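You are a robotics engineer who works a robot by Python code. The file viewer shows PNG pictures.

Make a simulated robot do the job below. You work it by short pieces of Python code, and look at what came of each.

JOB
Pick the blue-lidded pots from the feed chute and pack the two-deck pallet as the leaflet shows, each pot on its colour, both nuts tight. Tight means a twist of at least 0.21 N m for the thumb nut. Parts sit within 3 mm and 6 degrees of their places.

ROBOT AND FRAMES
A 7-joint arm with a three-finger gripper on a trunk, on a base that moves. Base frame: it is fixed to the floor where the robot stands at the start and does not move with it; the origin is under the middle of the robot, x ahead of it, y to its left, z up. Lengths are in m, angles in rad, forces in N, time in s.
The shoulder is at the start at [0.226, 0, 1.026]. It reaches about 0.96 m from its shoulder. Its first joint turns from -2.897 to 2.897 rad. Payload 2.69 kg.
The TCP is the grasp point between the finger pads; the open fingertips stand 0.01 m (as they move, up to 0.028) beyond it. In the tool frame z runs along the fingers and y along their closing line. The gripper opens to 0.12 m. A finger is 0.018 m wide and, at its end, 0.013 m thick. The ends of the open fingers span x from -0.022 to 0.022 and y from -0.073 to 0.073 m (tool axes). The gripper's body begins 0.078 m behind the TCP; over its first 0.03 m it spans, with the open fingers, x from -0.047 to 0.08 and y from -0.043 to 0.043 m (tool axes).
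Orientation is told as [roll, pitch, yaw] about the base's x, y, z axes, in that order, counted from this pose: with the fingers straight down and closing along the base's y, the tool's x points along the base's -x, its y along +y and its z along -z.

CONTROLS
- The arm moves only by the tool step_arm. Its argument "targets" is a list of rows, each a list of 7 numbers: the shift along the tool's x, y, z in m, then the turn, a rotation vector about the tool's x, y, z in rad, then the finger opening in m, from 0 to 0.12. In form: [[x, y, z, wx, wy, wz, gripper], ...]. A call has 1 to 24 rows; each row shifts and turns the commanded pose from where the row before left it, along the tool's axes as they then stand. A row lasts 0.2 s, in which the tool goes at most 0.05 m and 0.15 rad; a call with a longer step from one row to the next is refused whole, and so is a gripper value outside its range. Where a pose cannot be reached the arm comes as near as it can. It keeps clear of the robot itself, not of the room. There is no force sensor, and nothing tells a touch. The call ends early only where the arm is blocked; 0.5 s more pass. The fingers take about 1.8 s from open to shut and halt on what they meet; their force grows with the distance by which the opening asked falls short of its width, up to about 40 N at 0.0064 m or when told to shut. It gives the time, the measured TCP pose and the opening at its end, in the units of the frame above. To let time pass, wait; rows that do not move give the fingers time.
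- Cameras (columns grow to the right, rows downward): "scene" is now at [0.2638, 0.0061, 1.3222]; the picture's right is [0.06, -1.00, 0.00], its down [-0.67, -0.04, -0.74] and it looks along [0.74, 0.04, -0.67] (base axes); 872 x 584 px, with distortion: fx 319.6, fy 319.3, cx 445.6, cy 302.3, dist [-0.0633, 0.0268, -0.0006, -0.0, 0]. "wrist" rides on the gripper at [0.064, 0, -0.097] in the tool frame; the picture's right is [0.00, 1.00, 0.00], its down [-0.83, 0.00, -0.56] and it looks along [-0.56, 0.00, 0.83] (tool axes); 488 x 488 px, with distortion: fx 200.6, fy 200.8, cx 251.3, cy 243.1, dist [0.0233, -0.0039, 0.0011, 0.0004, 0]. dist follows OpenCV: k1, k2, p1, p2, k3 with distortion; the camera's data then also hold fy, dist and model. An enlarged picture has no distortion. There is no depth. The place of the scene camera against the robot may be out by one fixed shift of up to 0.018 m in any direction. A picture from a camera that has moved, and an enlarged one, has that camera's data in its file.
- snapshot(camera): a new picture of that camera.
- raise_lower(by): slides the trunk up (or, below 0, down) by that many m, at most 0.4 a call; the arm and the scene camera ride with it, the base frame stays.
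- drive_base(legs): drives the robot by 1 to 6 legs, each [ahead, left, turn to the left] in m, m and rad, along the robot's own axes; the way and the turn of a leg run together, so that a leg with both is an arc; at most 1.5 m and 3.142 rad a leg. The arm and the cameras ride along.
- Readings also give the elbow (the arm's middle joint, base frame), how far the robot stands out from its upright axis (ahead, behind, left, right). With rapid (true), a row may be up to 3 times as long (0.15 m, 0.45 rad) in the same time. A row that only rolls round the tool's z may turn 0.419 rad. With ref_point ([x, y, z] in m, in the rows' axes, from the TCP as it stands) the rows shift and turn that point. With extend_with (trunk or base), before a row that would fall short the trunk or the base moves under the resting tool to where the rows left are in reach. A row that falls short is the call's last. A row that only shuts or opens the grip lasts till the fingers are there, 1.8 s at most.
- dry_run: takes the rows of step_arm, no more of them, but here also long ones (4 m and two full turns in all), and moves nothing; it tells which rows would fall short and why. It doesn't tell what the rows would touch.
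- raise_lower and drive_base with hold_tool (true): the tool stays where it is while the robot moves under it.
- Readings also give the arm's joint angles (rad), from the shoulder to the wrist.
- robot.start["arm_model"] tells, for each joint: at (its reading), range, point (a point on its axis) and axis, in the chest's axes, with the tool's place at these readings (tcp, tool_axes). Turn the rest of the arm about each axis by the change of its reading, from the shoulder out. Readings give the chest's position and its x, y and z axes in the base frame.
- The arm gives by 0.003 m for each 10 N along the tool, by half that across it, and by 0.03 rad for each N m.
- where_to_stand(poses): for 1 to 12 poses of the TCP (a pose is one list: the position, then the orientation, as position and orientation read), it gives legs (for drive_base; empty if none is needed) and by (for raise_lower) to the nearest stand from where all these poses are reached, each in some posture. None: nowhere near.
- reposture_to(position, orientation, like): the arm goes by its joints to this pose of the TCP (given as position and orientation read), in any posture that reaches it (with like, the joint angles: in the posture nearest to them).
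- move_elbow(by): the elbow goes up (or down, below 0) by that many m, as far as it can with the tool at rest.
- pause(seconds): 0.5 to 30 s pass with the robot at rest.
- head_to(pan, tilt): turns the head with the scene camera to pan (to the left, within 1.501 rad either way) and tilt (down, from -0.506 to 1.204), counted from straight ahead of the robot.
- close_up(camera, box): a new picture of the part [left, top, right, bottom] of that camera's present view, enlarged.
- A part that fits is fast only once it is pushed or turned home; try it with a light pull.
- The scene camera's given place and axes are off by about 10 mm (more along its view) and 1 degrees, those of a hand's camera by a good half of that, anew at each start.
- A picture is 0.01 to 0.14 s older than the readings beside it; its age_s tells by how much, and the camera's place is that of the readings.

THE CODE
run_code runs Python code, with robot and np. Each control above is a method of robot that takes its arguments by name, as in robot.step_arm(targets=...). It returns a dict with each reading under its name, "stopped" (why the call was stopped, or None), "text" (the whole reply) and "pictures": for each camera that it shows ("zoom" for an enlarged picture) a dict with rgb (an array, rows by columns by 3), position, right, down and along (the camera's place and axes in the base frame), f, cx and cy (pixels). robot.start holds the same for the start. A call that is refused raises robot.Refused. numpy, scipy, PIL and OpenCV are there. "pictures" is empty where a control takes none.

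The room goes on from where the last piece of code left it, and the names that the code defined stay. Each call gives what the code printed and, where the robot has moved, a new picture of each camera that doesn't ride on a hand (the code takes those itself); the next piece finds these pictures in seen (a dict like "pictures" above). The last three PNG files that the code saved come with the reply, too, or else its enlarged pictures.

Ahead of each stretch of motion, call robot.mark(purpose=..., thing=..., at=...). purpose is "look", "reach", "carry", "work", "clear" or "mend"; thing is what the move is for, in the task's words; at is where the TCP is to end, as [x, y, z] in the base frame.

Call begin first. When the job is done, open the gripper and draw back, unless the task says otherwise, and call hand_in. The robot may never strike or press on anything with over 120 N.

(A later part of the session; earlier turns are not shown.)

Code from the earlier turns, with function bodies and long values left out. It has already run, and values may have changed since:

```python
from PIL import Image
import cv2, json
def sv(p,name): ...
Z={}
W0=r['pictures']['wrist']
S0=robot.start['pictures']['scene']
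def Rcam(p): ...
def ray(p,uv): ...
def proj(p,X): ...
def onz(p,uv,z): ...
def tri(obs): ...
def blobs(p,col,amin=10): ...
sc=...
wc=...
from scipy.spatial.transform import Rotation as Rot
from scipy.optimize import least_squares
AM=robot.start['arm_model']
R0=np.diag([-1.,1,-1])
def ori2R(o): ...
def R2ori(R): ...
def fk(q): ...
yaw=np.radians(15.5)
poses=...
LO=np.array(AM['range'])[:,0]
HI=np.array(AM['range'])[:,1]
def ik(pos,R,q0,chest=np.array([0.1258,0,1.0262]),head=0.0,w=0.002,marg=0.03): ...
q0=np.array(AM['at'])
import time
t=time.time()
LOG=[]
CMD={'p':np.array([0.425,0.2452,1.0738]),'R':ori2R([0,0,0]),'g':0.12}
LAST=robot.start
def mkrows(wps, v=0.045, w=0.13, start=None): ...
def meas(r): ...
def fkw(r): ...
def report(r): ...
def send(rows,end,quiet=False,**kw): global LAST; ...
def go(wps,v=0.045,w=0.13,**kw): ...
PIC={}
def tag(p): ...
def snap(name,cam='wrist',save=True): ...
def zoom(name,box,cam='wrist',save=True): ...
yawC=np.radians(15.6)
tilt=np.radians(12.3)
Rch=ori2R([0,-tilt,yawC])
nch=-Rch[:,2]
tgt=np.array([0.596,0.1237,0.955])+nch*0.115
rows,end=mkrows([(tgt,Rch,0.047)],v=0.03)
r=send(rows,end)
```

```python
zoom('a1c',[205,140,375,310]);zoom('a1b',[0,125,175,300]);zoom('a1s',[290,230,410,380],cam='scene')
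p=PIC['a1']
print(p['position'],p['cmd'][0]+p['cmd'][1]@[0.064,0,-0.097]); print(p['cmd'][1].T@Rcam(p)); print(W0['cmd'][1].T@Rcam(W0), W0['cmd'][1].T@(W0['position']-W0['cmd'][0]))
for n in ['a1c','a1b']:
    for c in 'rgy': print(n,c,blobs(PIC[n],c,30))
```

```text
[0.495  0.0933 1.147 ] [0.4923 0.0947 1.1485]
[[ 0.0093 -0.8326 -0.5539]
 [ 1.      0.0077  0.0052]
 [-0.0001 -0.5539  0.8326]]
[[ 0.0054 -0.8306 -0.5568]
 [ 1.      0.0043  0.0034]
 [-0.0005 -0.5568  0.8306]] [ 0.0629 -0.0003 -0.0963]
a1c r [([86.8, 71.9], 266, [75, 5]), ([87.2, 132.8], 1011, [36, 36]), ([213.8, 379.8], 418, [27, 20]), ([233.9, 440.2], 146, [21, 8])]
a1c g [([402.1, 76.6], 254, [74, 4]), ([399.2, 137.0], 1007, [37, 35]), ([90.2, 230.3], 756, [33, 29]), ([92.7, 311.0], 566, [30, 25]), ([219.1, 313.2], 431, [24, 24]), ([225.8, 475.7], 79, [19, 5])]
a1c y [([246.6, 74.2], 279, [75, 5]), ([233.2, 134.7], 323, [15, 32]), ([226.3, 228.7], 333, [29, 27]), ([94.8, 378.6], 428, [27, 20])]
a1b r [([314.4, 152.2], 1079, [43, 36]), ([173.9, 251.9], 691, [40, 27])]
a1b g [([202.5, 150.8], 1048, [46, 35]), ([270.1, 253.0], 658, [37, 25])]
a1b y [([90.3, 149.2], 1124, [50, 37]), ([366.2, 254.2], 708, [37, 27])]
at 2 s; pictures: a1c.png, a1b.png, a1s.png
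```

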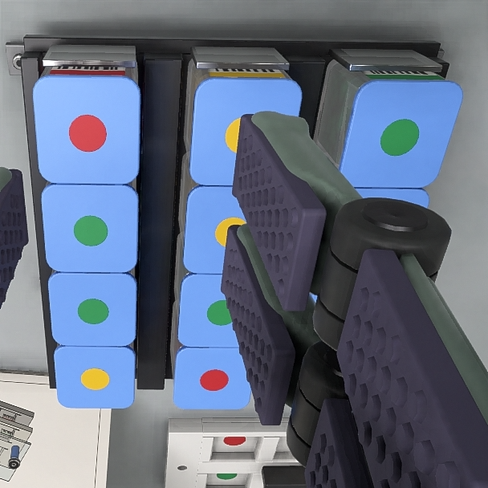

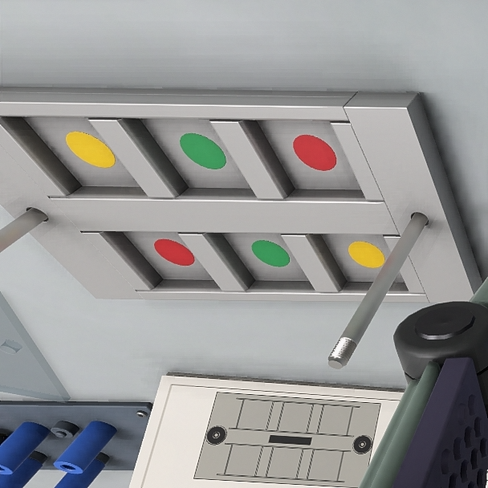

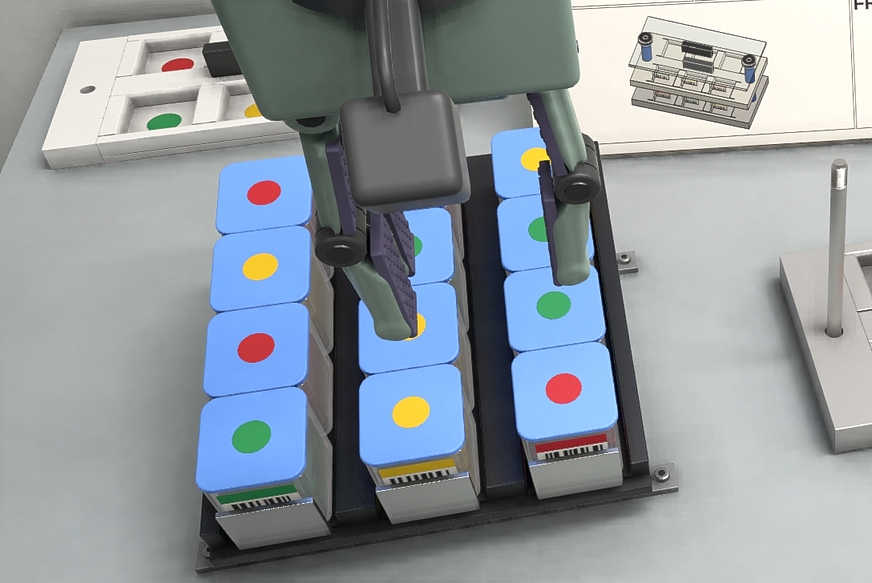

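```python
sa,ca=0.5560,np.sqrt(1-0.5560**2)
MR=np.array([[0,-ca,-sa],[1,0,0],[0,-sa,ca]]);MP=np.array([0.0638,0,-0.0968])
def toolpose(p):
    # mean of the pose readings that go with a picture
    ps=[p['meas'][0],p['fk'][0]];Rs=[p['meas'][1],p['fk'][1]]
    if p['cam']=='wrist':
        Rt=Rcam(p)@MR.T; Rs.append(Rt); ps.append(p['position']-p['meas'][1]@MP)
    return np.mean(ps,0),Rot.from_matrix(np.array(Rs)).mean().as_matrix()
def norm_uv(p,uv):
    o,v=ray(p,uv); c=Rcam(p).T@v; return c[:2]/c[2]
OBS=[]  # (stop, pic, name, xy, sigma)
def add(stop,p,d,sig=1.0):
    for k,uv in d.items(): OBS.append((stop,p,k,norm_uv(p,uv),sig/p['f']))
add('S0',Z['chute'],sc); add('w0',Z['wchute'],wc,0.7)
add('S0',Z['base'],{'fl':(285,432.5),'fm':(442.9,406.9),'fr':(596,382.2),'bl':(231,303.6),'bm':(378.2,281.8),'br':(521.2,260.7)})
add('S0',Z['base'],{'footL':(132,367),'footR':(681,282),'tipL':(140,123),'tipR':(753,45),'c1':(133,506),'c1b':(134,539)},2)
add('w0',Z['wbase'],{'fl':(172,149),'footL':(292,196),'c1':(240,94),'c1b':(262,68)},2)
add('S0',Z['deck'],{'dL':(122.5,299),'dR':(742.5,226)},1.5); add('w0',Z['wdeck'],{'dL':(397,258),'dR':(83,303)},1.5)
add('a1',PIC['a1c'],{'R0':(87.2,132.8),'R1':(90.2,230.3),'R2':(92.7,311),'R3':(94.8,378.6),'M3':(213.8,379.8),'L0':(399.2,137)},0.6)
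add('a1',PIC['a1c'],{'dR':(182,468)},1)
add('a1',PIC['a1b'],{'fl':(314.4,152.2),'fm':(202.5,150.8),'fr':(90.3,149.2),'bl':(366.2,254.2),'bm':(270.1,253),'br':(173.9,251.9)},0.7)
add('a1',PIC['a1b'],{'footL':(419,219),'tipL':(335,363),'c1':(407,107),'c1b':(421,93)},1.5)
add('w0',Z['g1'],{'tipL':(208,398),'tipR':(8,433)},3)
CAL={'wm':np.zeros(6),'sc':np.zeros(6)};PTS={};DST={}
def campose(p,stop=None,wm=None,scn=None,d=None):
    wm=CAL['wm'] if wm is None else wm; scn=CAL['sc'] if scn is None else scn
    if d is None: d=DST.get(stop,np.zeros(6))
    if p['cam']=='wrist':
        if 'tp' not in p: p['tp']=toolpose(p)
        t,R=p['tp']; t=t+d[:3]; R=Rot.from_rotvec(d[3:]).as_matrix()@R
        return t+R@(MP+wm[:3]),R@Rot.from_rotvec(wm[3:]).as_matrix()@MR
    if 'Rc' not in p: p['Rc']=Rcam(p)
    R=p['Rc']; return p['position']+R@scn[:3]+d[:3],Rot.from_rotvec(d[3:]).as_matrix()@R@Rot.from_rotvec(scn[3:]).as_matrix()
def cal(p,stop=None):
    t,R=campose(p,stop); q=dict(p); q['position']=t;q['right'],q['down'],q['along']=R.T; return q
def BA(extra=None,verbose=True,sp=0.0007,sr=0.002):
    cnt={}
    for o in OBS: cnt.setdefault(o[2],set()).add(o[0])
    names=[k for k in cnt if len(cnt[k])>=2]; obs=[o for o in OBS if o[2] in names]; stops=sorted({o[0] for o in obs})
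    for k in names:
        if k not in PTS:
            A=np.zeros((3,3));b=np.zeros(3)
            for o in obs:
                if o[2]==k:
                    t,R=campose(o[1],o[0]);v=R@np.r_[o[3],1];v/=np.linalg.norm(v);M=np.eye(3)-np.outer(v,v);A+=M;b+=M@t
            PTS[k]=np.linalg.solve(A,b)
    x0=np.r_[CAL['wm'],CAL['sc'],np.concatenate([DST.get(s,np.zeros(6)) for s in stops]),np.concatenate([PTS[k] for k in names])]
    ns=len(stops);idx=np.array([names.index(o[2]) for o in obs]);xy=np.array([o[3] for o in obs]);sg=np.array([o[4] for o in obs])
    grp={}
    for i,o in enumerate(obs): grp.setdefault(o[0],[o[1],[]])[1].append(i)
    def f(x):
        P=x[12+6*ns:].reshape(-1,3);res=np.zeros((len(obs),2));pri=[x[:3]/0.004,x[3:6]/0.007,x[6:9]/0.012,x[9:12]/0.015]
        for j,s in enumerate(stops):
            d=x[12+6*j:18+6*j];t,R=campose(grp[s][0],None,x[:6],x[6:12],d);ii=grp[s][1]
            Xc=(P[idx[ii]]-t)@R;res[ii]=(Xc[:,:2]/Xc[:,2:]-xy[ii])/sg[ii,None]
            pri+= [d[:3]/sp,d[3:]/sr]
        e=extra(dict(zip(names,P))) if extra else []
        return np.r_[res.ravel(),np.concatenate(pri),e]
    s=least_squares(f,x0,x_scale=1e-3,loss='soft_l1',f_scale=2.0);x=s.x
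    CAL['wm']=x[:6];CAL['sc']=x[6:12]
    for j,k in enumerate(stops): DST[k]=x[12+6*j:18+6*j]
    for k,P in zip(names,x[12+6*ns:].reshape(-1,3)): PTS[k]=P
    res=s.fun[:2*len(obs)].reshape(-1,2)
    if verbose:
        cov=np.linalg.inv(s.jac.T@s.jac);sd=np.sqrt(np.diag(cov))
        print('rms',res.std(),'wm',(x[:6]*1e3).round(1),'+-',(sd[:6]*1e3).round(1),'sc',(x[6:12]*1e3).round(1))
        for k in stops: print(' ',k,(DST[k]*1e3).round(1))
        for o,rr in zip(obs,res):
            if np.abs(rr).max()>2.5: print('  out',o[0],o[2],rr.round(1))
def ex1(P):
    e=[]
    zs=np.array([P[k][2] for k in ['fl','fm','fr','bl','bm','br']]);e+=list((zs-zs.mean())/0.0002)
    for i in range(4):
        zs=np.array([P[l+str(i)][2] for l in 'LMR']);e+=list((zs-zs.mean())/0.0003)
    e+=list((P['tipL']-P['footL'])[:2]/0.0005); e.append((P['dL'][2]-P['dR'][2])/0.0005);e.append((P['dL'][2]-P['footL'][2])/0.003);e.append((P['tipL'][2]-P['tipR'][2])/0.0005)
    return e
BA(ex1)
for k in PTS: print(k,PTS[k])
```

```text
rms 0.2589869230476601 wm [-2.6  2.5  0.3 -2.3  1.4 -4.1] +- [3.5 3.7 3.6 2.9 4.4 5. ] sc [15.1 -2.7 -8.8  1.3  9.6  1.8]
  S0 [-0.  -0.   0.  -0.1 -0.  -0.1]
  a1 [-0.1 -0.   0.3 -0.1 -0.4  0. ]
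  w0 [ 0.1  0.1 -0.3  0.3  0.5  0.2]
L0 [0.5892 0.2409 0.9299]
L1 [0.6325 0.2528 0.9396]
L2 [0.6758 0.2647 0.9492]
L3 [0.719  0.2766 0.9588]
M0 [0.6066 0.1773 0.9299]
M1 [0.6498 0.1892 0.9396]
M2 [0.693  0.2011 0.9492]
M3 [0.7362 0.213  0.9588]
R0 [0.6239 0.1138 0.9299]
R1 [0.6671 0.1257 0.9396]
R2 [0.7102 0.1376 0.9492]
R3 [0.7533 0.1495 0.9588]
fl [ 0.706  -0.0616  0.8591]
fm [ 0.7223 -0.121   0.8591]
fr [ 0.7386 -0.1803  0.8591]
bl [ 0.7752 -0.0425  0.8591]
bm [ 0.7914 -0.102   0.8591]
br [ 0.8076 -0.1613  0.8591]
footL [ 0.7284 -0.0047  0.8686]
tipL [ 0.7285 -0.0047  0.9812]
tipR [ 0.7866 -0.2191  0.9812]
c1 [ 0.6585 -0.0068  0.8694]
c1b [ 0.6605 -0.0071  0.8495]
dL [0.9371 0.5091 0.8675]
dR [1.0001 0.2944 0.8675]
at 2 s; pictures: none, as the robot has not moved
```

```python
yawC=np.radians(15.35); tilt=np.radians(12.0)
Rch=ori2R([0,-tilt,yawC]); nch=-Rch[:,2]
robot.mark(purpose='reach',thing='red pot at the front of the feed chute',at=(PTS['R0']+nch*0.012).tolist())
r=go([(PTS['R0']+nch*0.058,Rch,0.054)],v=0.025); print(r['text'].split('\n')[6])
snap('a2',save=False);zoom('a2c',[170,135,400,365]);zoom('a2b',[0,110,190,300]);zoom('a2s',[330,260,430,370],cam='scene')
for n in ['a2c','a2b']:
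    for c in 'rgy': print(n,c,blobs(PIC[n],c,30))
```

```text
t 3.2 stop None pos [0.6111 0.1102 0.9881] ori [0.002, -0.213, 0.269] open 0.0536 
  meas-cmd mm [-1.2 -0.4  1.4] mrad [ 2.8 -2.9  1.5] fk-cmd [-1.2  1.1  1.8] [ 2.3 -3.1  2.9] 
  q [-1.461, 1.894, 1.169, 2.164, -1.878, -1.599, -1.058] elbow [0.296, 0.3344, 1.1534]
joints allow a turn about the tool's z of: [4.014, -0.524]
a2c r [([165.1, 71.9], 399, [84, 5]), ([163.7, 138.8], 1197, [40, 38]), ([464.0, 239.3], 749, [37, 28]), ([283.4, 373.5], 346, [27, 16])]
a2c g [([482.5, 73.2], 37, [13, 4]), ([164.4, 237.9], 770, [34, 29]), ([165.0, 313.6], 521, [31, 22]), ([300.9, 319.0], 69, [9, 12])]
a2c y [([343.0, 72.8], 377, [85, 5]), ([346.2, 132.0], 436, [27, 28]), ([323.0, 233.7], 48, [7, 9]), ([165.3, 373.0], 362, [27, 17])]
a2b r [([207.9, 201.5], 1581, [55, 42]), ([58.1, 316.3], 780, [50, 29])]
a2b g [([70.9, 200.8], 1555, [61, 42]), ([172.3, 316.8], 839, [46, 28])]
a2b y [([283.4, 316.7], 845, [42, 29])]
at 3 s; pictures: scene, a2c.png, a2b.png, a2s.png
```

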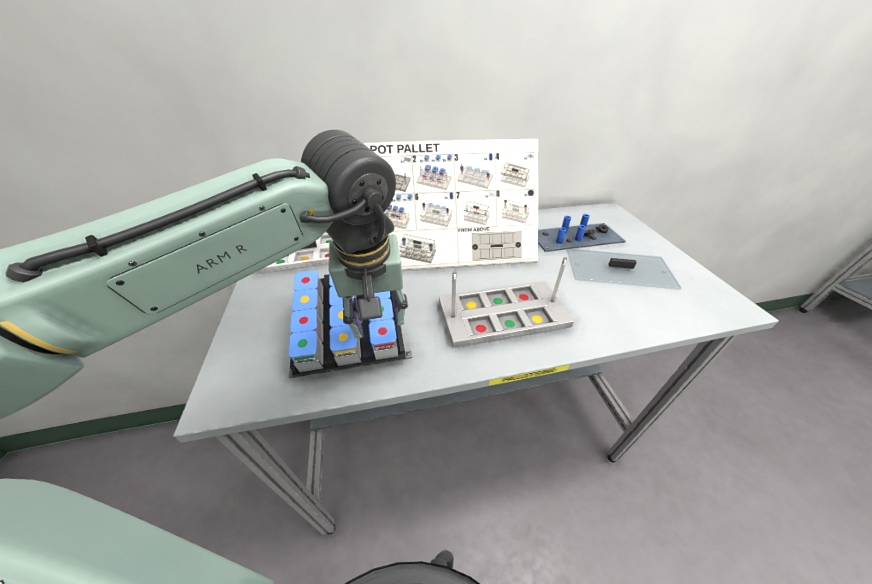

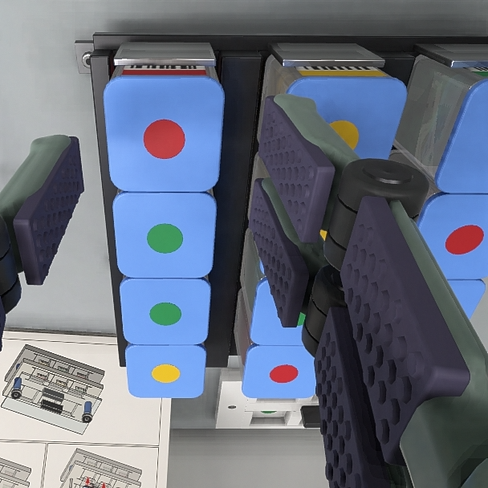

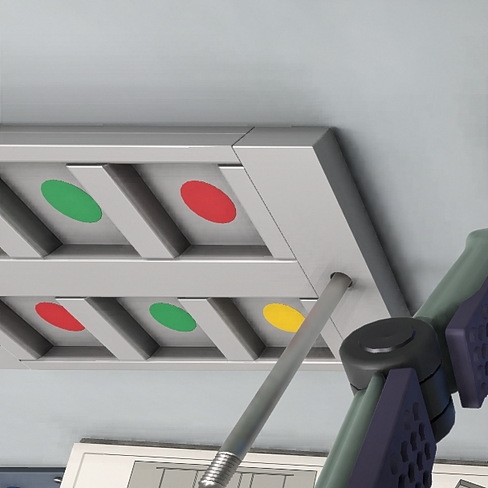

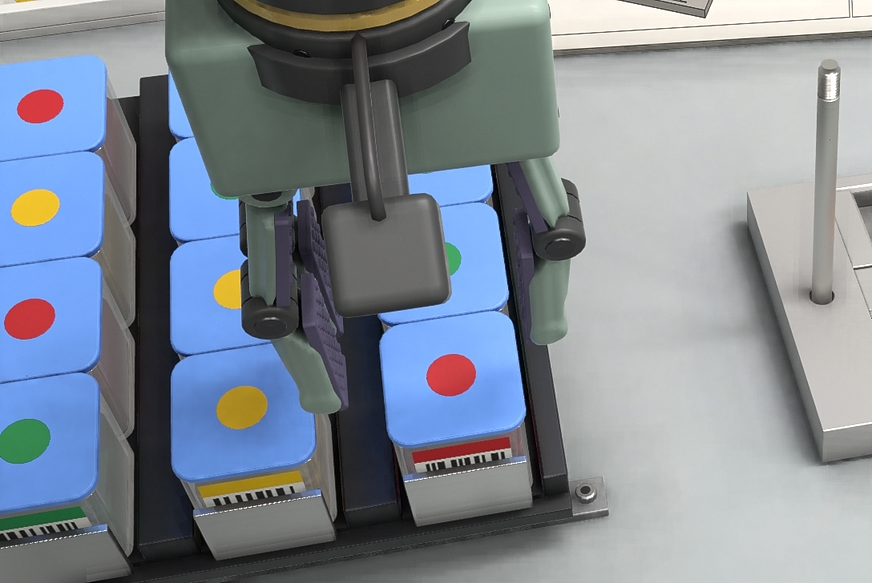

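```python
zoom('f1',[165,185,245,265]);zoom('f2',[265,170,365,270])
add('a2',PIC['a2c'],{'R0':(163.7,138.8),'R1':(164.4,237.9),'R2':(165,313.6),'R3':(165.3,373),'M3':(283.4,373.5),'L1':(464,239.3)},0.6)
add('a2',PIC['a2c'],{'dR':(232,407)},1)
add('a2',PIC['a2b'],{'fl':(207.9,201.5),'fm':(70.9,200.8),'bl':(283.4,316.7),'bm':(172.3,316.8)},0.7)
add('a2',PIC['a2b'],{'footL':(341,280),'c1':(313,146),'c1b':(331,127)},1.5)
BA(ex1)
for k in ['L0','M0','R0','R3','fl','fr','bl','br','footL','tipL','tipR','c1b']: print(k,PTS[k])
```

```text
rms 0.28516897252639123 wm [-3.   3.   0.1 -0.9  1.3 -4.2] +- [3.5 3.7 3.6 2.5 3.7 4.6] sc [14.4 -3.6 -8.9  1.2 10.1  0.9]
  S0 [-0.  -0.   0.  -0.1 -0.  -0.1]
  a1 [-0.1  0.   0.6  0.3 -0.6  0.5]
  a2 [-0.1  0.  -0.3 -0.9  0.5 -0.5]
  w0 [ 0.2 -0.  -0.2  0.5  0.1  0.1]
L0 [0.5892 0.241  0.931 ]
M0 [0.6066 0.1776 0.931 ]
R0 [0.624  0.1142 0.931 ]
R3 [0.7531 0.1498 0.9599]
fl [ 0.7062 -0.061   0.8603]
fr [ 0.7388 -0.1797  0.8603]
bl [ 0.7751 -0.0422  0.8603]
br [ 0.8078 -0.1607  0.8603]
footL [ 0.7285 -0.0041  0.8701]
tipL [ 0.7286 -0.0041  0.9822]
tipR [ 0.7869 -0.2184  0.9822]
c1b [ 0.6601 -0.0067  0.8512]
at 3 s; pictures: f1.png, f2.png
```

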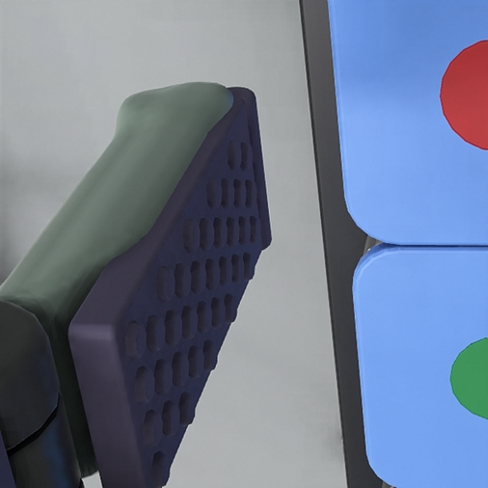

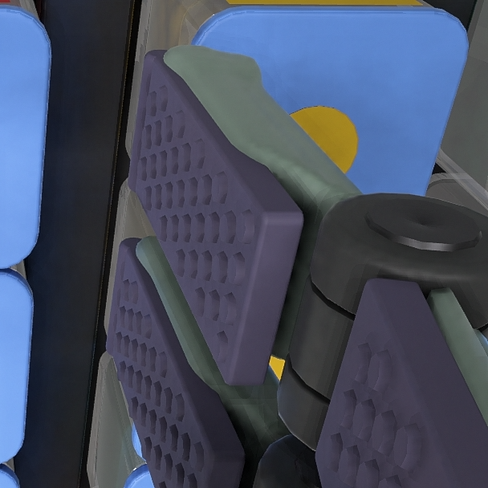

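```python
fo=[(PIC['f1'],(254,88),0.009,-1),(PIC['f1'],(271,246),-0.009,-1),(PIC['f2'],(146,52),0.022,1),(PIC['f2'],(128,186),0.004,1),(PIC['f2'],(120,240),-0.004,1),(PIC['f2'],(107,352),-0.022,1)]
def ff(x):
    Rm=Rot.from_rotvec(CAL['wm'][3:]).as_matrix()@MR;res=[]
    for p,uv,xx,s in fo:
        X=np.array([xx,s*x[3]/2,0.0275]);c=Rm.T@(X-MP-x[:3]);res+=list((c[:2]/c[2]-norm_uv(p,uv))*p['f'])
    return res
s=least_squares(ff,[0,0,0,0.0536],x_scale=1e-3);print(s.x*1e3,s.fun.round(1))
# pot dot in tool frame with this
t,R=campose(PIC['a2c'],'a2');Rt=R@(Rot.from_rotvec(CAL['wm'][3:]).as_matrix()@MR).T
print('dot in tool',Rt.T@(PTS['R0']-t)+MP+s.x[:3])
# lid size
p=cal(PIC['a2c'],'a2')
def onplane(p,uv,P0,n):
    o,v=ray(p,uv);return o+v*((P0-o)@n)/(v@n)
for uv in [(105,139),(222,139),(164,77),(164,191)]: print(Rch.T@(onplane(p,uv,PTS['R0'],nch)-PTS['R0']))
```

```text
[-6.7751  1.0213  3.8663 53.7825] [-1.1  5.3  1.2  0.7 -1.4 -3.9 -0.2 -0.8  1.2 -0.5  0.7 -2.4]
dot in tool [-0.0046 -0.0023  0.0617]
[-0.0002 -0.0222  0.    ]
[ 0.0001  0.0221 -0.    ]
[0.0228 0.0002 0.    ]
[-0.0224 -0.      0.    ]
at 3 s; pictures: none, as the robot has not moved
```

```python
FO=[(norm_uv(p,uv),np.array([xx,s_*0.0538/2,0.0275]),4/p['f']) for p,uv,xx,s_ in fo]
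def fres(wm):
    Rm=Rot.from_rotvec(wm[3:]).as_matrix()@MR;res=[]
    for xy,X,sg in FO:
        c=Rm.T@(X-MP-wm[:3]);res+=list((c[:2]/c[2]-xy)/sg)
    return res
import inspect
def BA(extra=None,verbose=True,sp=0.0007,sr=0.002):
    cnt={}
    for o in OBS: cnt.setdefault(o[2],set()).add(o[0])
    names=[k for k in cnt if len(cnt[k])>=2]; obs=[o for o in OBS if o[2] in names]; stops=sorted({o[0] for o in obs})
    for k in names:
        if k not in PTS:
            A=np.zeros((3,3));b=np.zeros(3)
            for o in obs:
                if o[2]==k:
                    t,R=campose(o[1],o[0]);v=R@np.r_[o[3],1];v/=np.linalg.norm(v);M=np.eye(3)-np.outer(v,v);A+=M;b+=M@t
            PTS[k]=np.linalg.solve(A,b)
    x0=np.r_[CAL['wm'],CAL['sc'],np.concatenate([DST.get(s,np.zeros(6)) for s in stops]),np.concatenate([PTS[k] for k in names])]
    ns=len(stops);idx=np.array([names.index(o[2]) for o in obs]);xy=np.array([o[3] for o in obs]);sg=np.array([o[4] for o in obs])
    grp={}
    for i,o in enumerate(obs): grp.setdefault(o[0],[o[1],[]])[1].append(i)
    def f(x):
        P=x[12+6*ns:].reshape(-1,3);res=np.zeros((len(obs),2));pri=[x[:3]/0.004,x[3:6]/0.007,x[6:9]/0.012,x[9:12]/0.015,fres(x[:6])]
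        for j,s in enumerate(stops):
            d=x[12+6*j:18+6*j];t,R=campose(grp[s][0],None,x[:6],x[6:12],d);ii=grp[s][1]
            Xc=(P[idx[ii]]-t)@R;res[ii]=(Xc[:,:2]/Xc[:,2:]-xy[ii])/sg[ii,None]
            pri+= [d[:3]/sp,d[3:]/sr]
        e=extra(dict(zip(names,P))) if extra else []
        return np.r_[res.ravel(),np.concatenate(pri),e]
    s=least_squares(f,x0,x_scale=1e-3,loss='soft_l1',f_scale=2.0,max_nfev=25);x=s.x
    CAL['wm']=x[:6];CAL['sc']=x[6:12]
    for j,k in enumerate(stops): DST[k]=x[12+6*j:18+6*j]
    for k,P in zip(names,x[12+6*ns:].reshape(-1,3)): PTS[k]=P
    res=s.fun[:2*len(obs)].reshape(-1,2)
    if verbose:
        cov=np.linalg.inv(s.jac.T@s.jac);sd=np.sqrt(np.diag(cov))
        print('rms',res.std(),'wm',(x[:6]*1e3).round(1),'+-',(sd[:6]*1e3).round(1),'sc',(x[6:12]*1e3).round(1))
        for k in stops: print(' ',k,(DST[k]*1e3).round(1))
        for o,rr in zip(obs,res):
            if np.abs(rr).max()>2.5: print('  out',o[0],o[2],rr.round(1))
BA(ex1)
for k in ['L0','M0','R0','R3','fl','fr','bl','br','footL','tipL','tipR','c1b']: print(k,PTS[k])
def tp(p,stop):
    t,R=p['tp'];d=DST.get(stop,np.zeros(6));return t+d[:3],Rot.from_rotvec(d[3:]).as_matrix()@R
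t,R=tp(PIC['a2c'],'a2');d=R.T@(PTS['R0']-t);print('dot in tool',d,'true-cmd',t-CMD['p'])
# check in the scene picture: fingertips
ps=cal(PIC['a2s'],'S0')
im=PIC['a2s']['rgb'].copy()
for X in [(0.022,0.0268,.0275),(0.022,0.0398,.0275),(0.009,-0.0268,.0275),(0.009,-0.0398,.0275),(0.004,0.0268,.0275)]:
    uv=proj(ps,t+R@np.array(X))[0];cv2.circle(im,tuple(int(round(a)) for a in uv),2,(255,255,0),-1)
Image.fromarray(im[230:470,240:620]).resize((1140,720),Image.LANCZOS).save('chk.png')
```

```text
rms 0.28303634049224147 wm [ -6.4   0.7   3.6  -0.7  -0.3 -10.3] +- [0.6 0.4 0.9 2.5 3.5 3.6] sc [17.1 -4.2 -3.5  3.1  6.5 -3.6]
  S0 [ 0.  -0.   0.  -0.1 -0.1 -0. ]
  a1 [-0.3 -0.1  0.4  0.4 -0.3  0.5]
  a2 [-0.1  0.1 -0.4 -0.6  0.6 -0.4]
  w0 [ 0.3  0.  -0.   0.3 -0.3  0.2]
L0 [0.5932 0.2401 0.9282]
M0 [0.6109 0.1768 0.9282]
R0 [0.6288 0.1135 0.9282]
R3 [0.7576 0.1499 0.9574]
fl [ 0.7122 -0.0613  0.8578]
fr [ 0.7456 -0.18    0.8578]
bl [ 0.781  -0.0421  0.8579]
br [ 0.8147 -0.1606  0.8579]
footL [ 0.7341 -0.0042  0.8676]
tipL [ 0.7342 -0.0042  0.9796]
tipR [ 0.7942 -0.2185  0.9796]
c1b [ 0.6658 -0.0073  0.8485]
dot in tool [-0.0046 -0.0022  0.0614] true-cmd [-0.0009  0.0003  0.0006]
at 3 s; pictures: chk.png
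```

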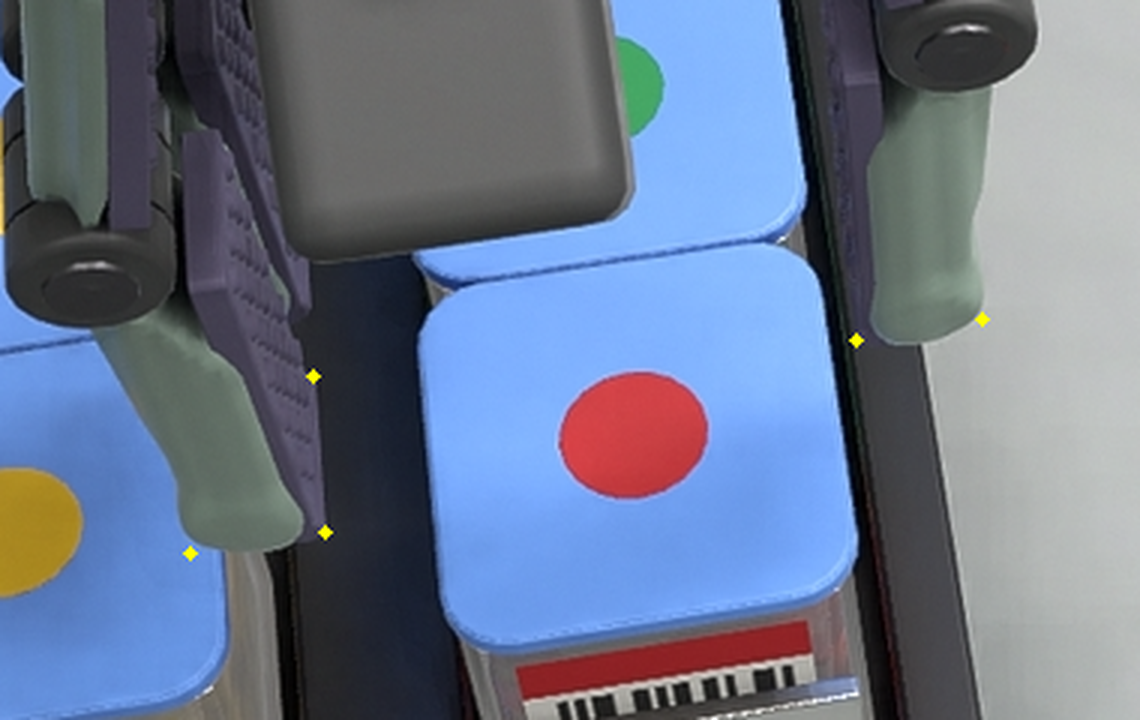

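```python
yawC=np.arctan2(*(PTS['R3']-PTS['R0'])[[1,0]]);print(np.degrees(yawC))
dd=PTS['R3']-PTS['R0'];print(np.degrees(np.arctan2(dd[2],np.hypot(*dd[:2]))),np.linalg.norm(dd)/3)
tilt=np.radians(12.2);Rch=ori2R([0,-tilt,yawC]); nch=-Rch[:,2]
robot.mark(purpose='reach',thing='red pot at the front of the feed chute',at=(PTS['R0']+nch*0.010).tolist())
r=go([(PTS['R0']+nch*0.040,Rch,0.054,0.02),(PTS['R0']+nch*0.010,Rch,0.054,0.015)])
zoom('a3c',[170,150,340,320]);zoom('a3s',[330,270,430,370],cam='scene')
print(blobs(PIC['a3c'],'r',100),blobs(PIC['a3c'],'g',100))
```

```text
15.778643266481453
12.299137660375855 0.04567202077263826
t 4.4 stop None pos [0.6284 0.1136 0.9386] ori [0.004, -0.214, 0.278] open 0.0536 
  meas-cmd mm [1.7 0.7 0.6] mrad [4.1 0.  3.5] fk-cmd [1.1 0.1 0.7] [2.  0.5 1.6] 
  q [-1.429, 1.855, 1.29, 2.182, -1.775, -1.529, -1.08] elbow [0.3078, 0.3371, 1.1304]
[([228.9, 91.6], 1820, [161, 14]), ([227.5, 215.2], 4013, [76, 67])] [([225.9, 379.1], 2230, [63, 45]), ([224.7, 483.1], 382, [49, 11])]
at 4 s; pictures: scene, a3c.png, a3s.png
```

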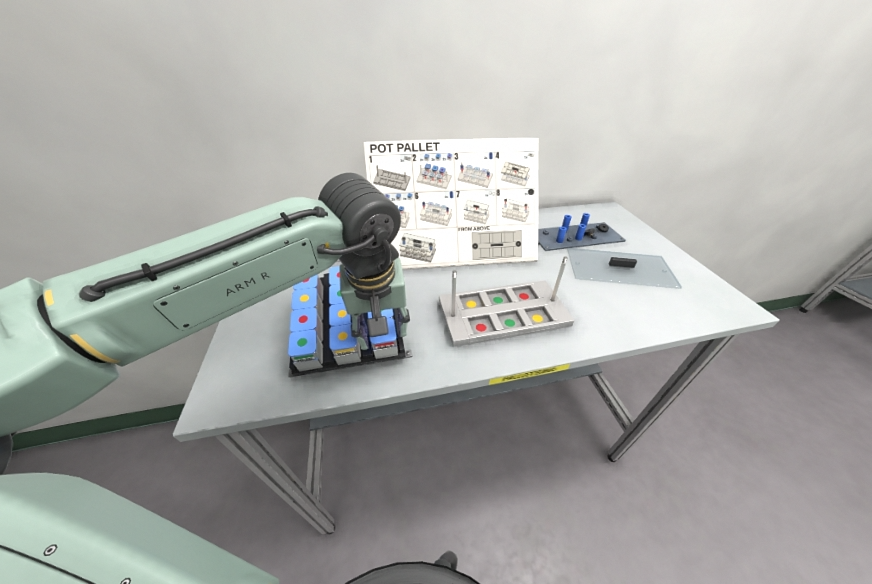

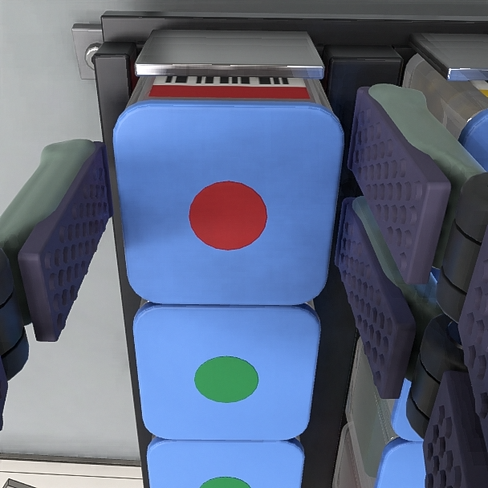

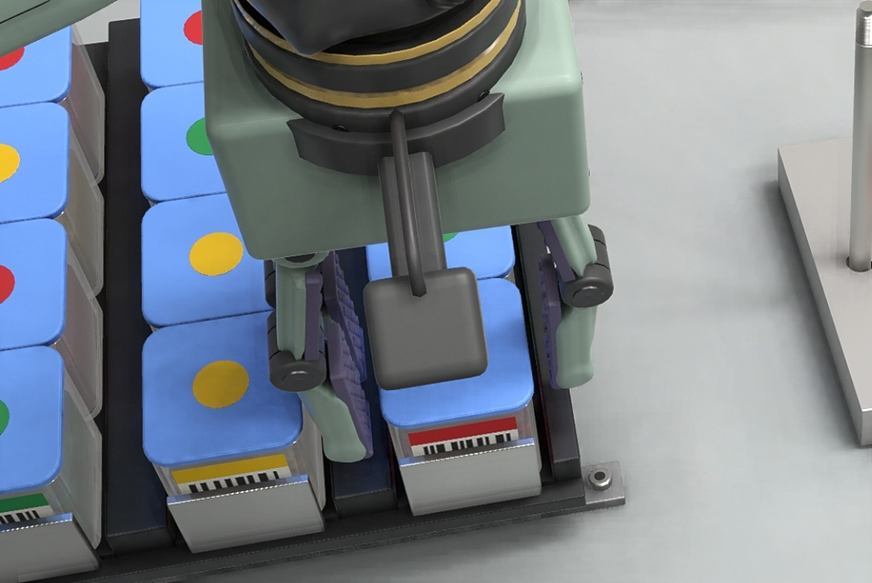

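```python
add('a3',PIC['a3c'],{'R0':(227.5,215.2),'R1':(225.9,379.1)},1.0)
robot.mark(purpose='carry',thing='red pot to the back right pocket of the lower deck',at=(PTS['br']+[0,0,0.06]).tolist())
r=go([(None,None,0.040)])
zoom('a4c',[170,150,340,320],save=False);print(blobs(PIC['a4c'],'r',100))
p0=CMD['p'].copy()
r=go([(p0+nch*0.01,None,None,0.01),(p0+nch*0.07,None,None,0.02)])
zoom('a5c',[170,150,340,320]);zoom('a5s',[320,240,430,380],cam='scene');print(blobs(PIC['a5c'],'r',100))
pb=cal(Z['base'],'S0')
for n,uv,z in [('pocket top fl',[(213,383),(330,361),(369,447),(243,472)],0.8676),('floor',[(225,407),(329,388),(357,452)],0.8578)]:
    Q=np.array([onz(pb,u,z) for u in uv]);print(n,(Q-PTS['fl'])@Rot.from_euler('z',yawC).as_matrix())
```

```text
t 5.7 stop None pos [0.6284 0.1136 0.9388] ori [0.004, -0.214, 0.278] open 0.0429 
  meas-cmd mm [1.7 0.7 0.8] mrad [4.1 0.  3.5] fk-cmd [1.2 0.1 0.6] [0.9 0.8 1.6] 
  q [-1.429, 1.854, 1.29, 2.182, -1.775, -1.529, -1.08] elbow [0.3078, 0.3371, 1.1304]
[([228.1, 90.7], 1780, [160, 13]), ([226.1, 213.6], 3963, [76, 67])]
t 7.0 stop None pos [0.6116 0.111  1.0064] ori [0.004, -0.214, 0.278] open 0.0429 
  meas-cmd mm [-0.9  2.1 -0. ] mrad [4.1 0.  3.5] fk-cmd [-0.2  0.2 -0.6] [0.6 1.4 1.4] 
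  q [-1.45, 1.916, 1.133, 2.131, -1.913, -1.628, -1.058] elbow [0.2959, 0.3297, 1.1606]
[([228.0, 90.7], 1773, [160, 13]), ([226.1, 213.6], 3974, [76, 67]), ([369.1, 420.6], 343, [23, 23]), ([367.6, 455.2], 120, [24, 6])]
pocket top fl [[ 0.0211  0.0221  0.0098]
 [ 0.023  -0.0241  0.0098]
 [-0.0219 -0.0237  0.0098]
 [-0.0238  0.0236  0.0098]]
floor [[ 0.0173  0.0179 -0.    ]
 [ 0.0185 -0.0232 -0.    ]
 [-0.0149 -0.0228 -0.    ]]
at 7 s; pictures: scene, a5c.png, a5s.png
```

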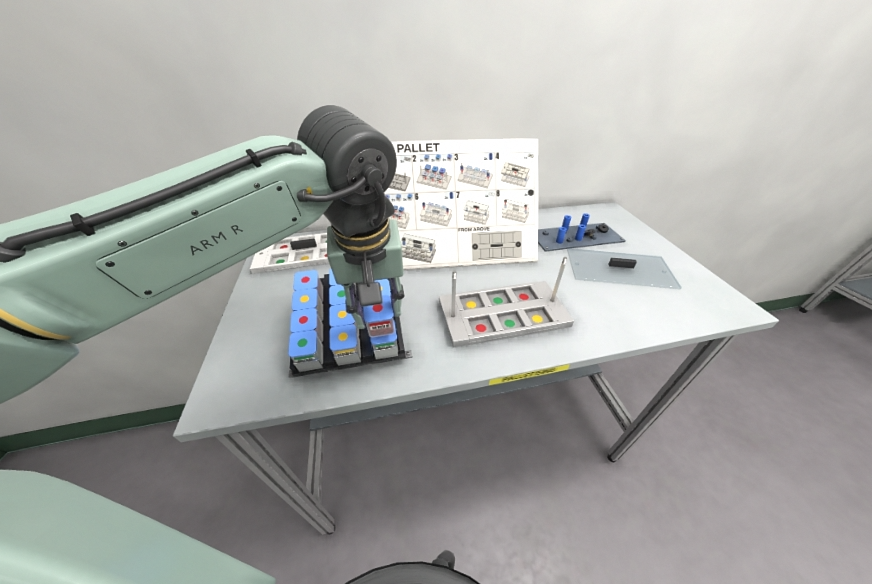

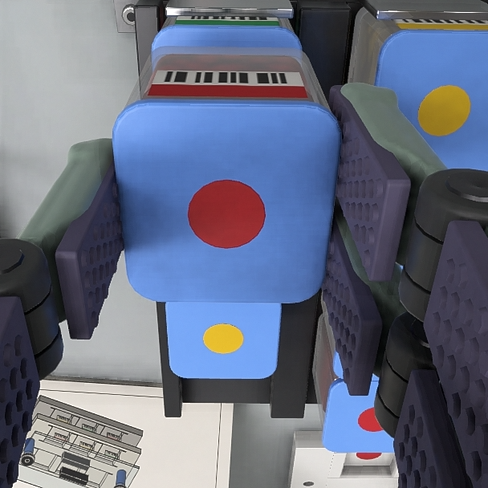

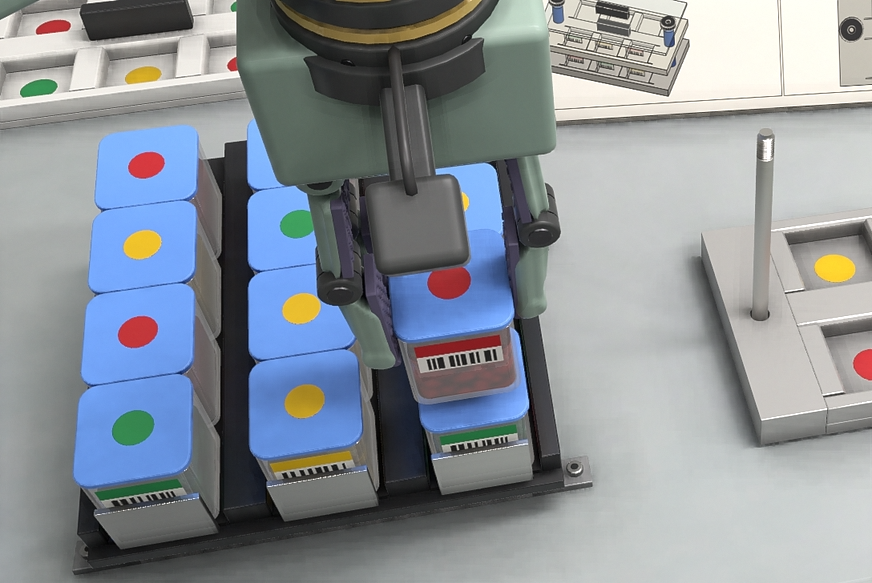

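```python
def raytool(p,uv):
    Rm=Rot.from_rotvec(CAL['wm'][3:]).as_matrix()@MR;v=Rm@np.r_[norm_uv(p,uv),1];return MP+CAL['wm'][:3],v/np.linalg.norm(v)
def tool_on(p,uv,ax,val):
    o,v=raytool(p,uv);return o+v*(val-o[ax])/v[ax]
p=PIC['a5c']
for z in [0.009,0.010,0.011,0.012]: print(z,tool_on(p,(226.1,213.6),2,z),tool_on(p,(116,200),2,z),tool_on(p,(337,200),2,z))
for x in [0.020,0.021,0.022,0.023]: print(x,tool_on(p,(228,47),0,x),tool_on(p,(228,98),0,x))
pw=cal(p);ps=cal(PIC['a5s'],'S0');t,R=p['tp']
for a,b in [((226.1,213.6),(449,283)),((228,47),(465,400)),((149,85),(499,344)),((307,86),(415,357))]:
    X,e=tri([(pw,a),(ps,b)]);print(R.T@(X-t),e)
zoom('a5d',[205,155,295,245]);zoom('a5t',[360,300,410,350],cam='scene')
```

```text
0.009 [ 0.0019 -0.0001  0.009 ] [ 0.0047 -0.0219  0.009 ] [0.0051 0.0217 0.009 ]
0.01 [ 0.0013 -0.0002  0.01  ] [ 0.0042 -0.0221  0.01  ] [0.0046 0.0219 0.01  ]
0.011 [ 0.0008 -0.0002  0.011 ] [ 0.0037 -0.0223  0.011 ] [0.0041 0.0221 0.011 ]
0.012 [ 0.0003 -0.0002  0.012 ] [ 0.0032 -0.0225  0.012 ] [0.0036 0.0223 0.012 ]
0.02 [ 0.02   -0.0003  0.0692] [0.02   0.     0.0254]
0.021 [ 0.021  -0.0003  0.0649] [0.021  0.     0.0222]
0.022 [ 0.022  -0.0002  0.0605] [0.022  0.0001 0.0191]
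0.023 [ 0.023  -0.0002  0.0562] [0.023  0.0001 0.0159]
[-0.0024 -0.0007  0.0166] [0.0005006748816420051, 0.0005006748816419729]
[ 0.0218 -0.      0.0616] [0.0002160787230639936, 0.0002160787230639333]
[ 0.0228 -0.016   0.024 ] [0.00015227278475458692, 0.00015227278475460695]
[0.0236 0.015  0.0225] [0.0007357168986844869, 0.0007357168986845083]
at 7 s; pictures: a5d.png, a5t.png
```

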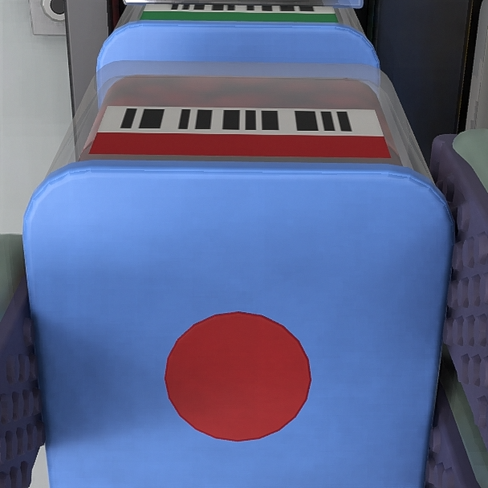

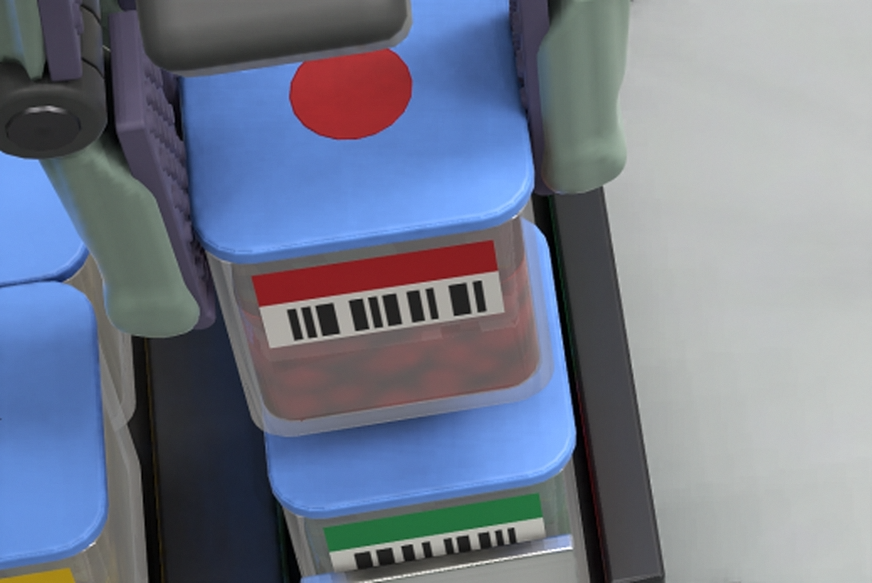

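```python
from scipy.spatial.transform import Slerp
def flowrows(pts,Rs=None,gs=None,vmax=0.045,v0=0.015,v1=0.010,acc=0.012,rad=0.04,wmax=0.13):
    """pts: waypoints after the present pose; Rs/gs: per waypoint orientation / opening (None keeps the last). Corners are rounded."""
    P=[CMD['p'].copy()]+[np.array(p,float) for p in pts];n=len(P)
    RR=[CMD['R']];G=[CMD['g']]
    for i in range(n-1):
        RR.append(Rs[i] if Rs is not None and Rs[i] is not None else RR[-1]);G.append(gs[i] if gs is not None and gs[i] is not None else G[-1])
    P=np.array(P);L=np.maximum(np.linalg.norm(np.diff(P,axis=0),axis=1),1e-6)
    rads=rad if hasattr(rad,'__len__') else [rad]*n
    X=[P[0]];U=[0.]
    for i in range(1,n-1):
        ra=min(rads[i-1],L[i-1]*(0.5 if i>1 else 0.9));rb=min(rads[i-1],L[i]*(0.5 if i<n-2 else 0.9))
        a=P[i]+(P[i-1]-P[i])*ra/L[i-1];b=P[i]+(P[i+1]-P[i])*rb/L[i];ua=i-ra/L[i-1];ub=i+rb/L[i]
        for t in np.linspace(0,1,12)[1:]: X.append(X[-1]*0+ (X[len(X)-1] if False else 0)+0) if False else None
        x0,u0=X[-1],U[-1]
        for t in np.linspace(0,1,30)[1:]: X.append(x0+(a-x0)*t);U.append(u0+(ua-u0)*t)
        for t in np.linspace(0,1,30)[1:]: X.append((1-t)**2*a+2*t*(1-t)*P[i]+t*t*b);U.append((1-t)**2*ua+2*t*(1-t)*i+t*t*ub)
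    x0,u0=X[-1],U[-1]
    for t in np.linspace(0,1,30)[1:]: X.append(x0+(P[-1]-x0)*t);U.append(u0+(n-1-u0)*t)
    X=np.array(X);U=np.clip(np.array(U),0,n-1);sl=Slerp(np.arange(n),Rot.from_matrix(np.array(RR)));Q=sl(U)
    ds=np.linalg.norm(np.diff(X,axis=0),axis=1);da=(Q[:-1].inv()*Q[1:]).magnitude();s=np.r_[0,np.cumsum(ds)];sm=(s[1:]+s[:-1])/2
    v=np.minimum(vmax,np.minimum(np.sqrt(v0**2+2*acc*sm),np.sqrt(v1**2+2*acc*(s[-1]-sm))))
    T=np.r_[0,np.cumsum(np.maximum(ds/v,da/wmax)+1e-9)];N=max(1,int(np.ceil(T[-1])));ts=np.linspace(0,T[-1],N+1)[1:]
    rows=[];p=CMD['p'].copy();R=CMD['R'].copy();track=[]
    for t in ts:
        x=np.array([np.interp(t,T,X[:,k]) for k in range(3)]);u=min(np.interp(t,T,U),n-1);R1=sl(u).as_matrix();g=G[min(n-1,int(np.ceil(u-1e-6)))]
        rows.append([float(a) for a in [*(R.T@(x-p)),*Rot.from_matrix(R.T@R1).as_rotvec(),g]]);p,R=x,R1;track.append((x,R1,g))
    return rows,track
def flow(pts,Rs=None,gs=None,dry=False,quiet=False,**kw):
    rows,track=flowrows(pts,Rs,gs,**kw)
    if dry:
        print(len(rows),robot.dry_run(targets=rows[:24])['text']);return track
    for i in range(0,len(rows),24):
        r=send(rows[i:i+24],track[min(i+24,len(rows))-1],quiet=quiet)
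    return r
yawP=np.arctan2(*(PTS['fr']+PTS['br']-PTS['fl']-PTS['bl'])[[0,1]]*[1,-1]);print(np.degrees(yawP))
Rp=ori2R([0,0,yawP]);UP=np.array([0,0,1.])
def at(P,z): return np.array([P[0],P[1],z])
tg=PTS['br']-Rp@np.array([0.0007,-0.0002,0])
pts=[[0.63,0.09,1.062],at(tg+[-0.02,0.03,0],1.062),at(tg,1.0),at(tg,0.942)]
tr=flow(pts,[None,Rp,None,None],dry=True);print(np.array([t[0] for t in tr]))
```

```text
15.795325756895606
12 every row is in reach
[[ 0.6185  0.1025  1.0254]
 [ 0.6314  0.0873  1.051 ]
 [ 0.6564  0.0548  1.062 ]
 [ 0.6834  0.0189  1.062 ]
 [ 0.7103 -0.017   1.062 ]
 [ 0.7372 -0.0529  1.062 ]
 [ 0.7641 -0.0887  1.062 ]
 [ 0.7903 -0.124   1.0555]
 [ 0.8075 -0.1486  1.0234]
 [ 0.8142 -0.1585  0.9857]
 [ 0.8153 -0.1602  0.9579]
 [ 0.8153 -0.1602  0.942 ]]
at 7 s; pictures: scene
```

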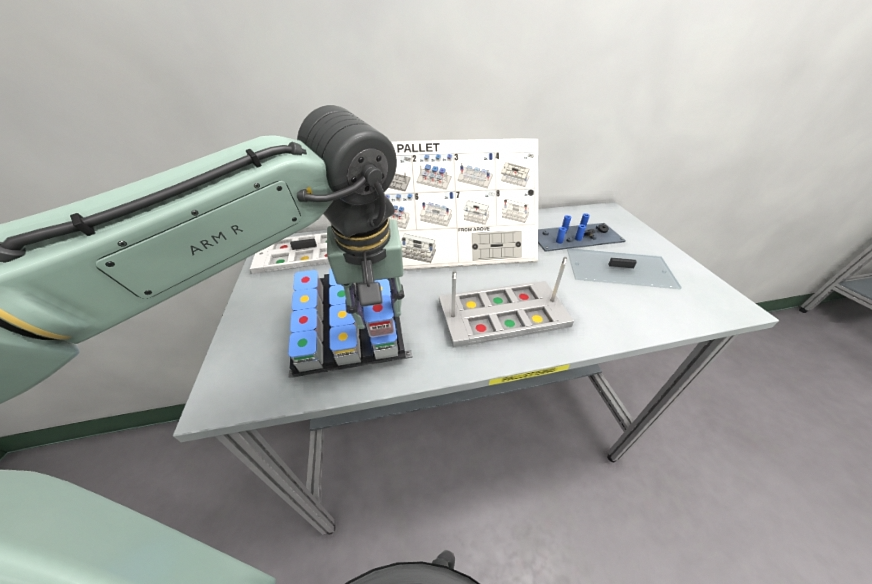

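```python
flow(pts,[None,Rp,None,None])
snap('b1',save=True);zoom('b1c',[130,60,430,360]);zoom('b1s',[480,250,580,340],cam='scene')
for c in 'rgy': print(c,blobs(PIC['b1c'],c,30))
```

```text
t 9.8 stop None pos [ 0.8147 -0.1608  0.9407] ori [-0.003, -0.004, 0.277] open 0.0429 
  meas-cmd mm [-0.6 -0.6 -1.3] mrad [-1.8 -4.7  1.3] fk-cmd [-0.4  0.6 -1.1] [-0.3 -4.8  0.1] 
  q [-0.372, 1.833, 1.517, 1.236, -1.799, -1.702, -1.162] elbow [0.5623, 0.0944, 1.1227]
r [([474.8, 48.4], 1367, [30, 61]), ([194.6, 196.4], 568, [92, 8]), ([193.9, 266.4], 1249, [43, 38])]
g [([340.7, 40.3], 2529, [52, 64]), ([310.2, 204.9], 922, [35, 38])]
y [([194.3, 37.6], 2575, [51, 64]), ([420.2, 208.9], 1253, [43, 39])]
at 10 s; pictures: scene, b1.png, b1c.png, b1s.png
```

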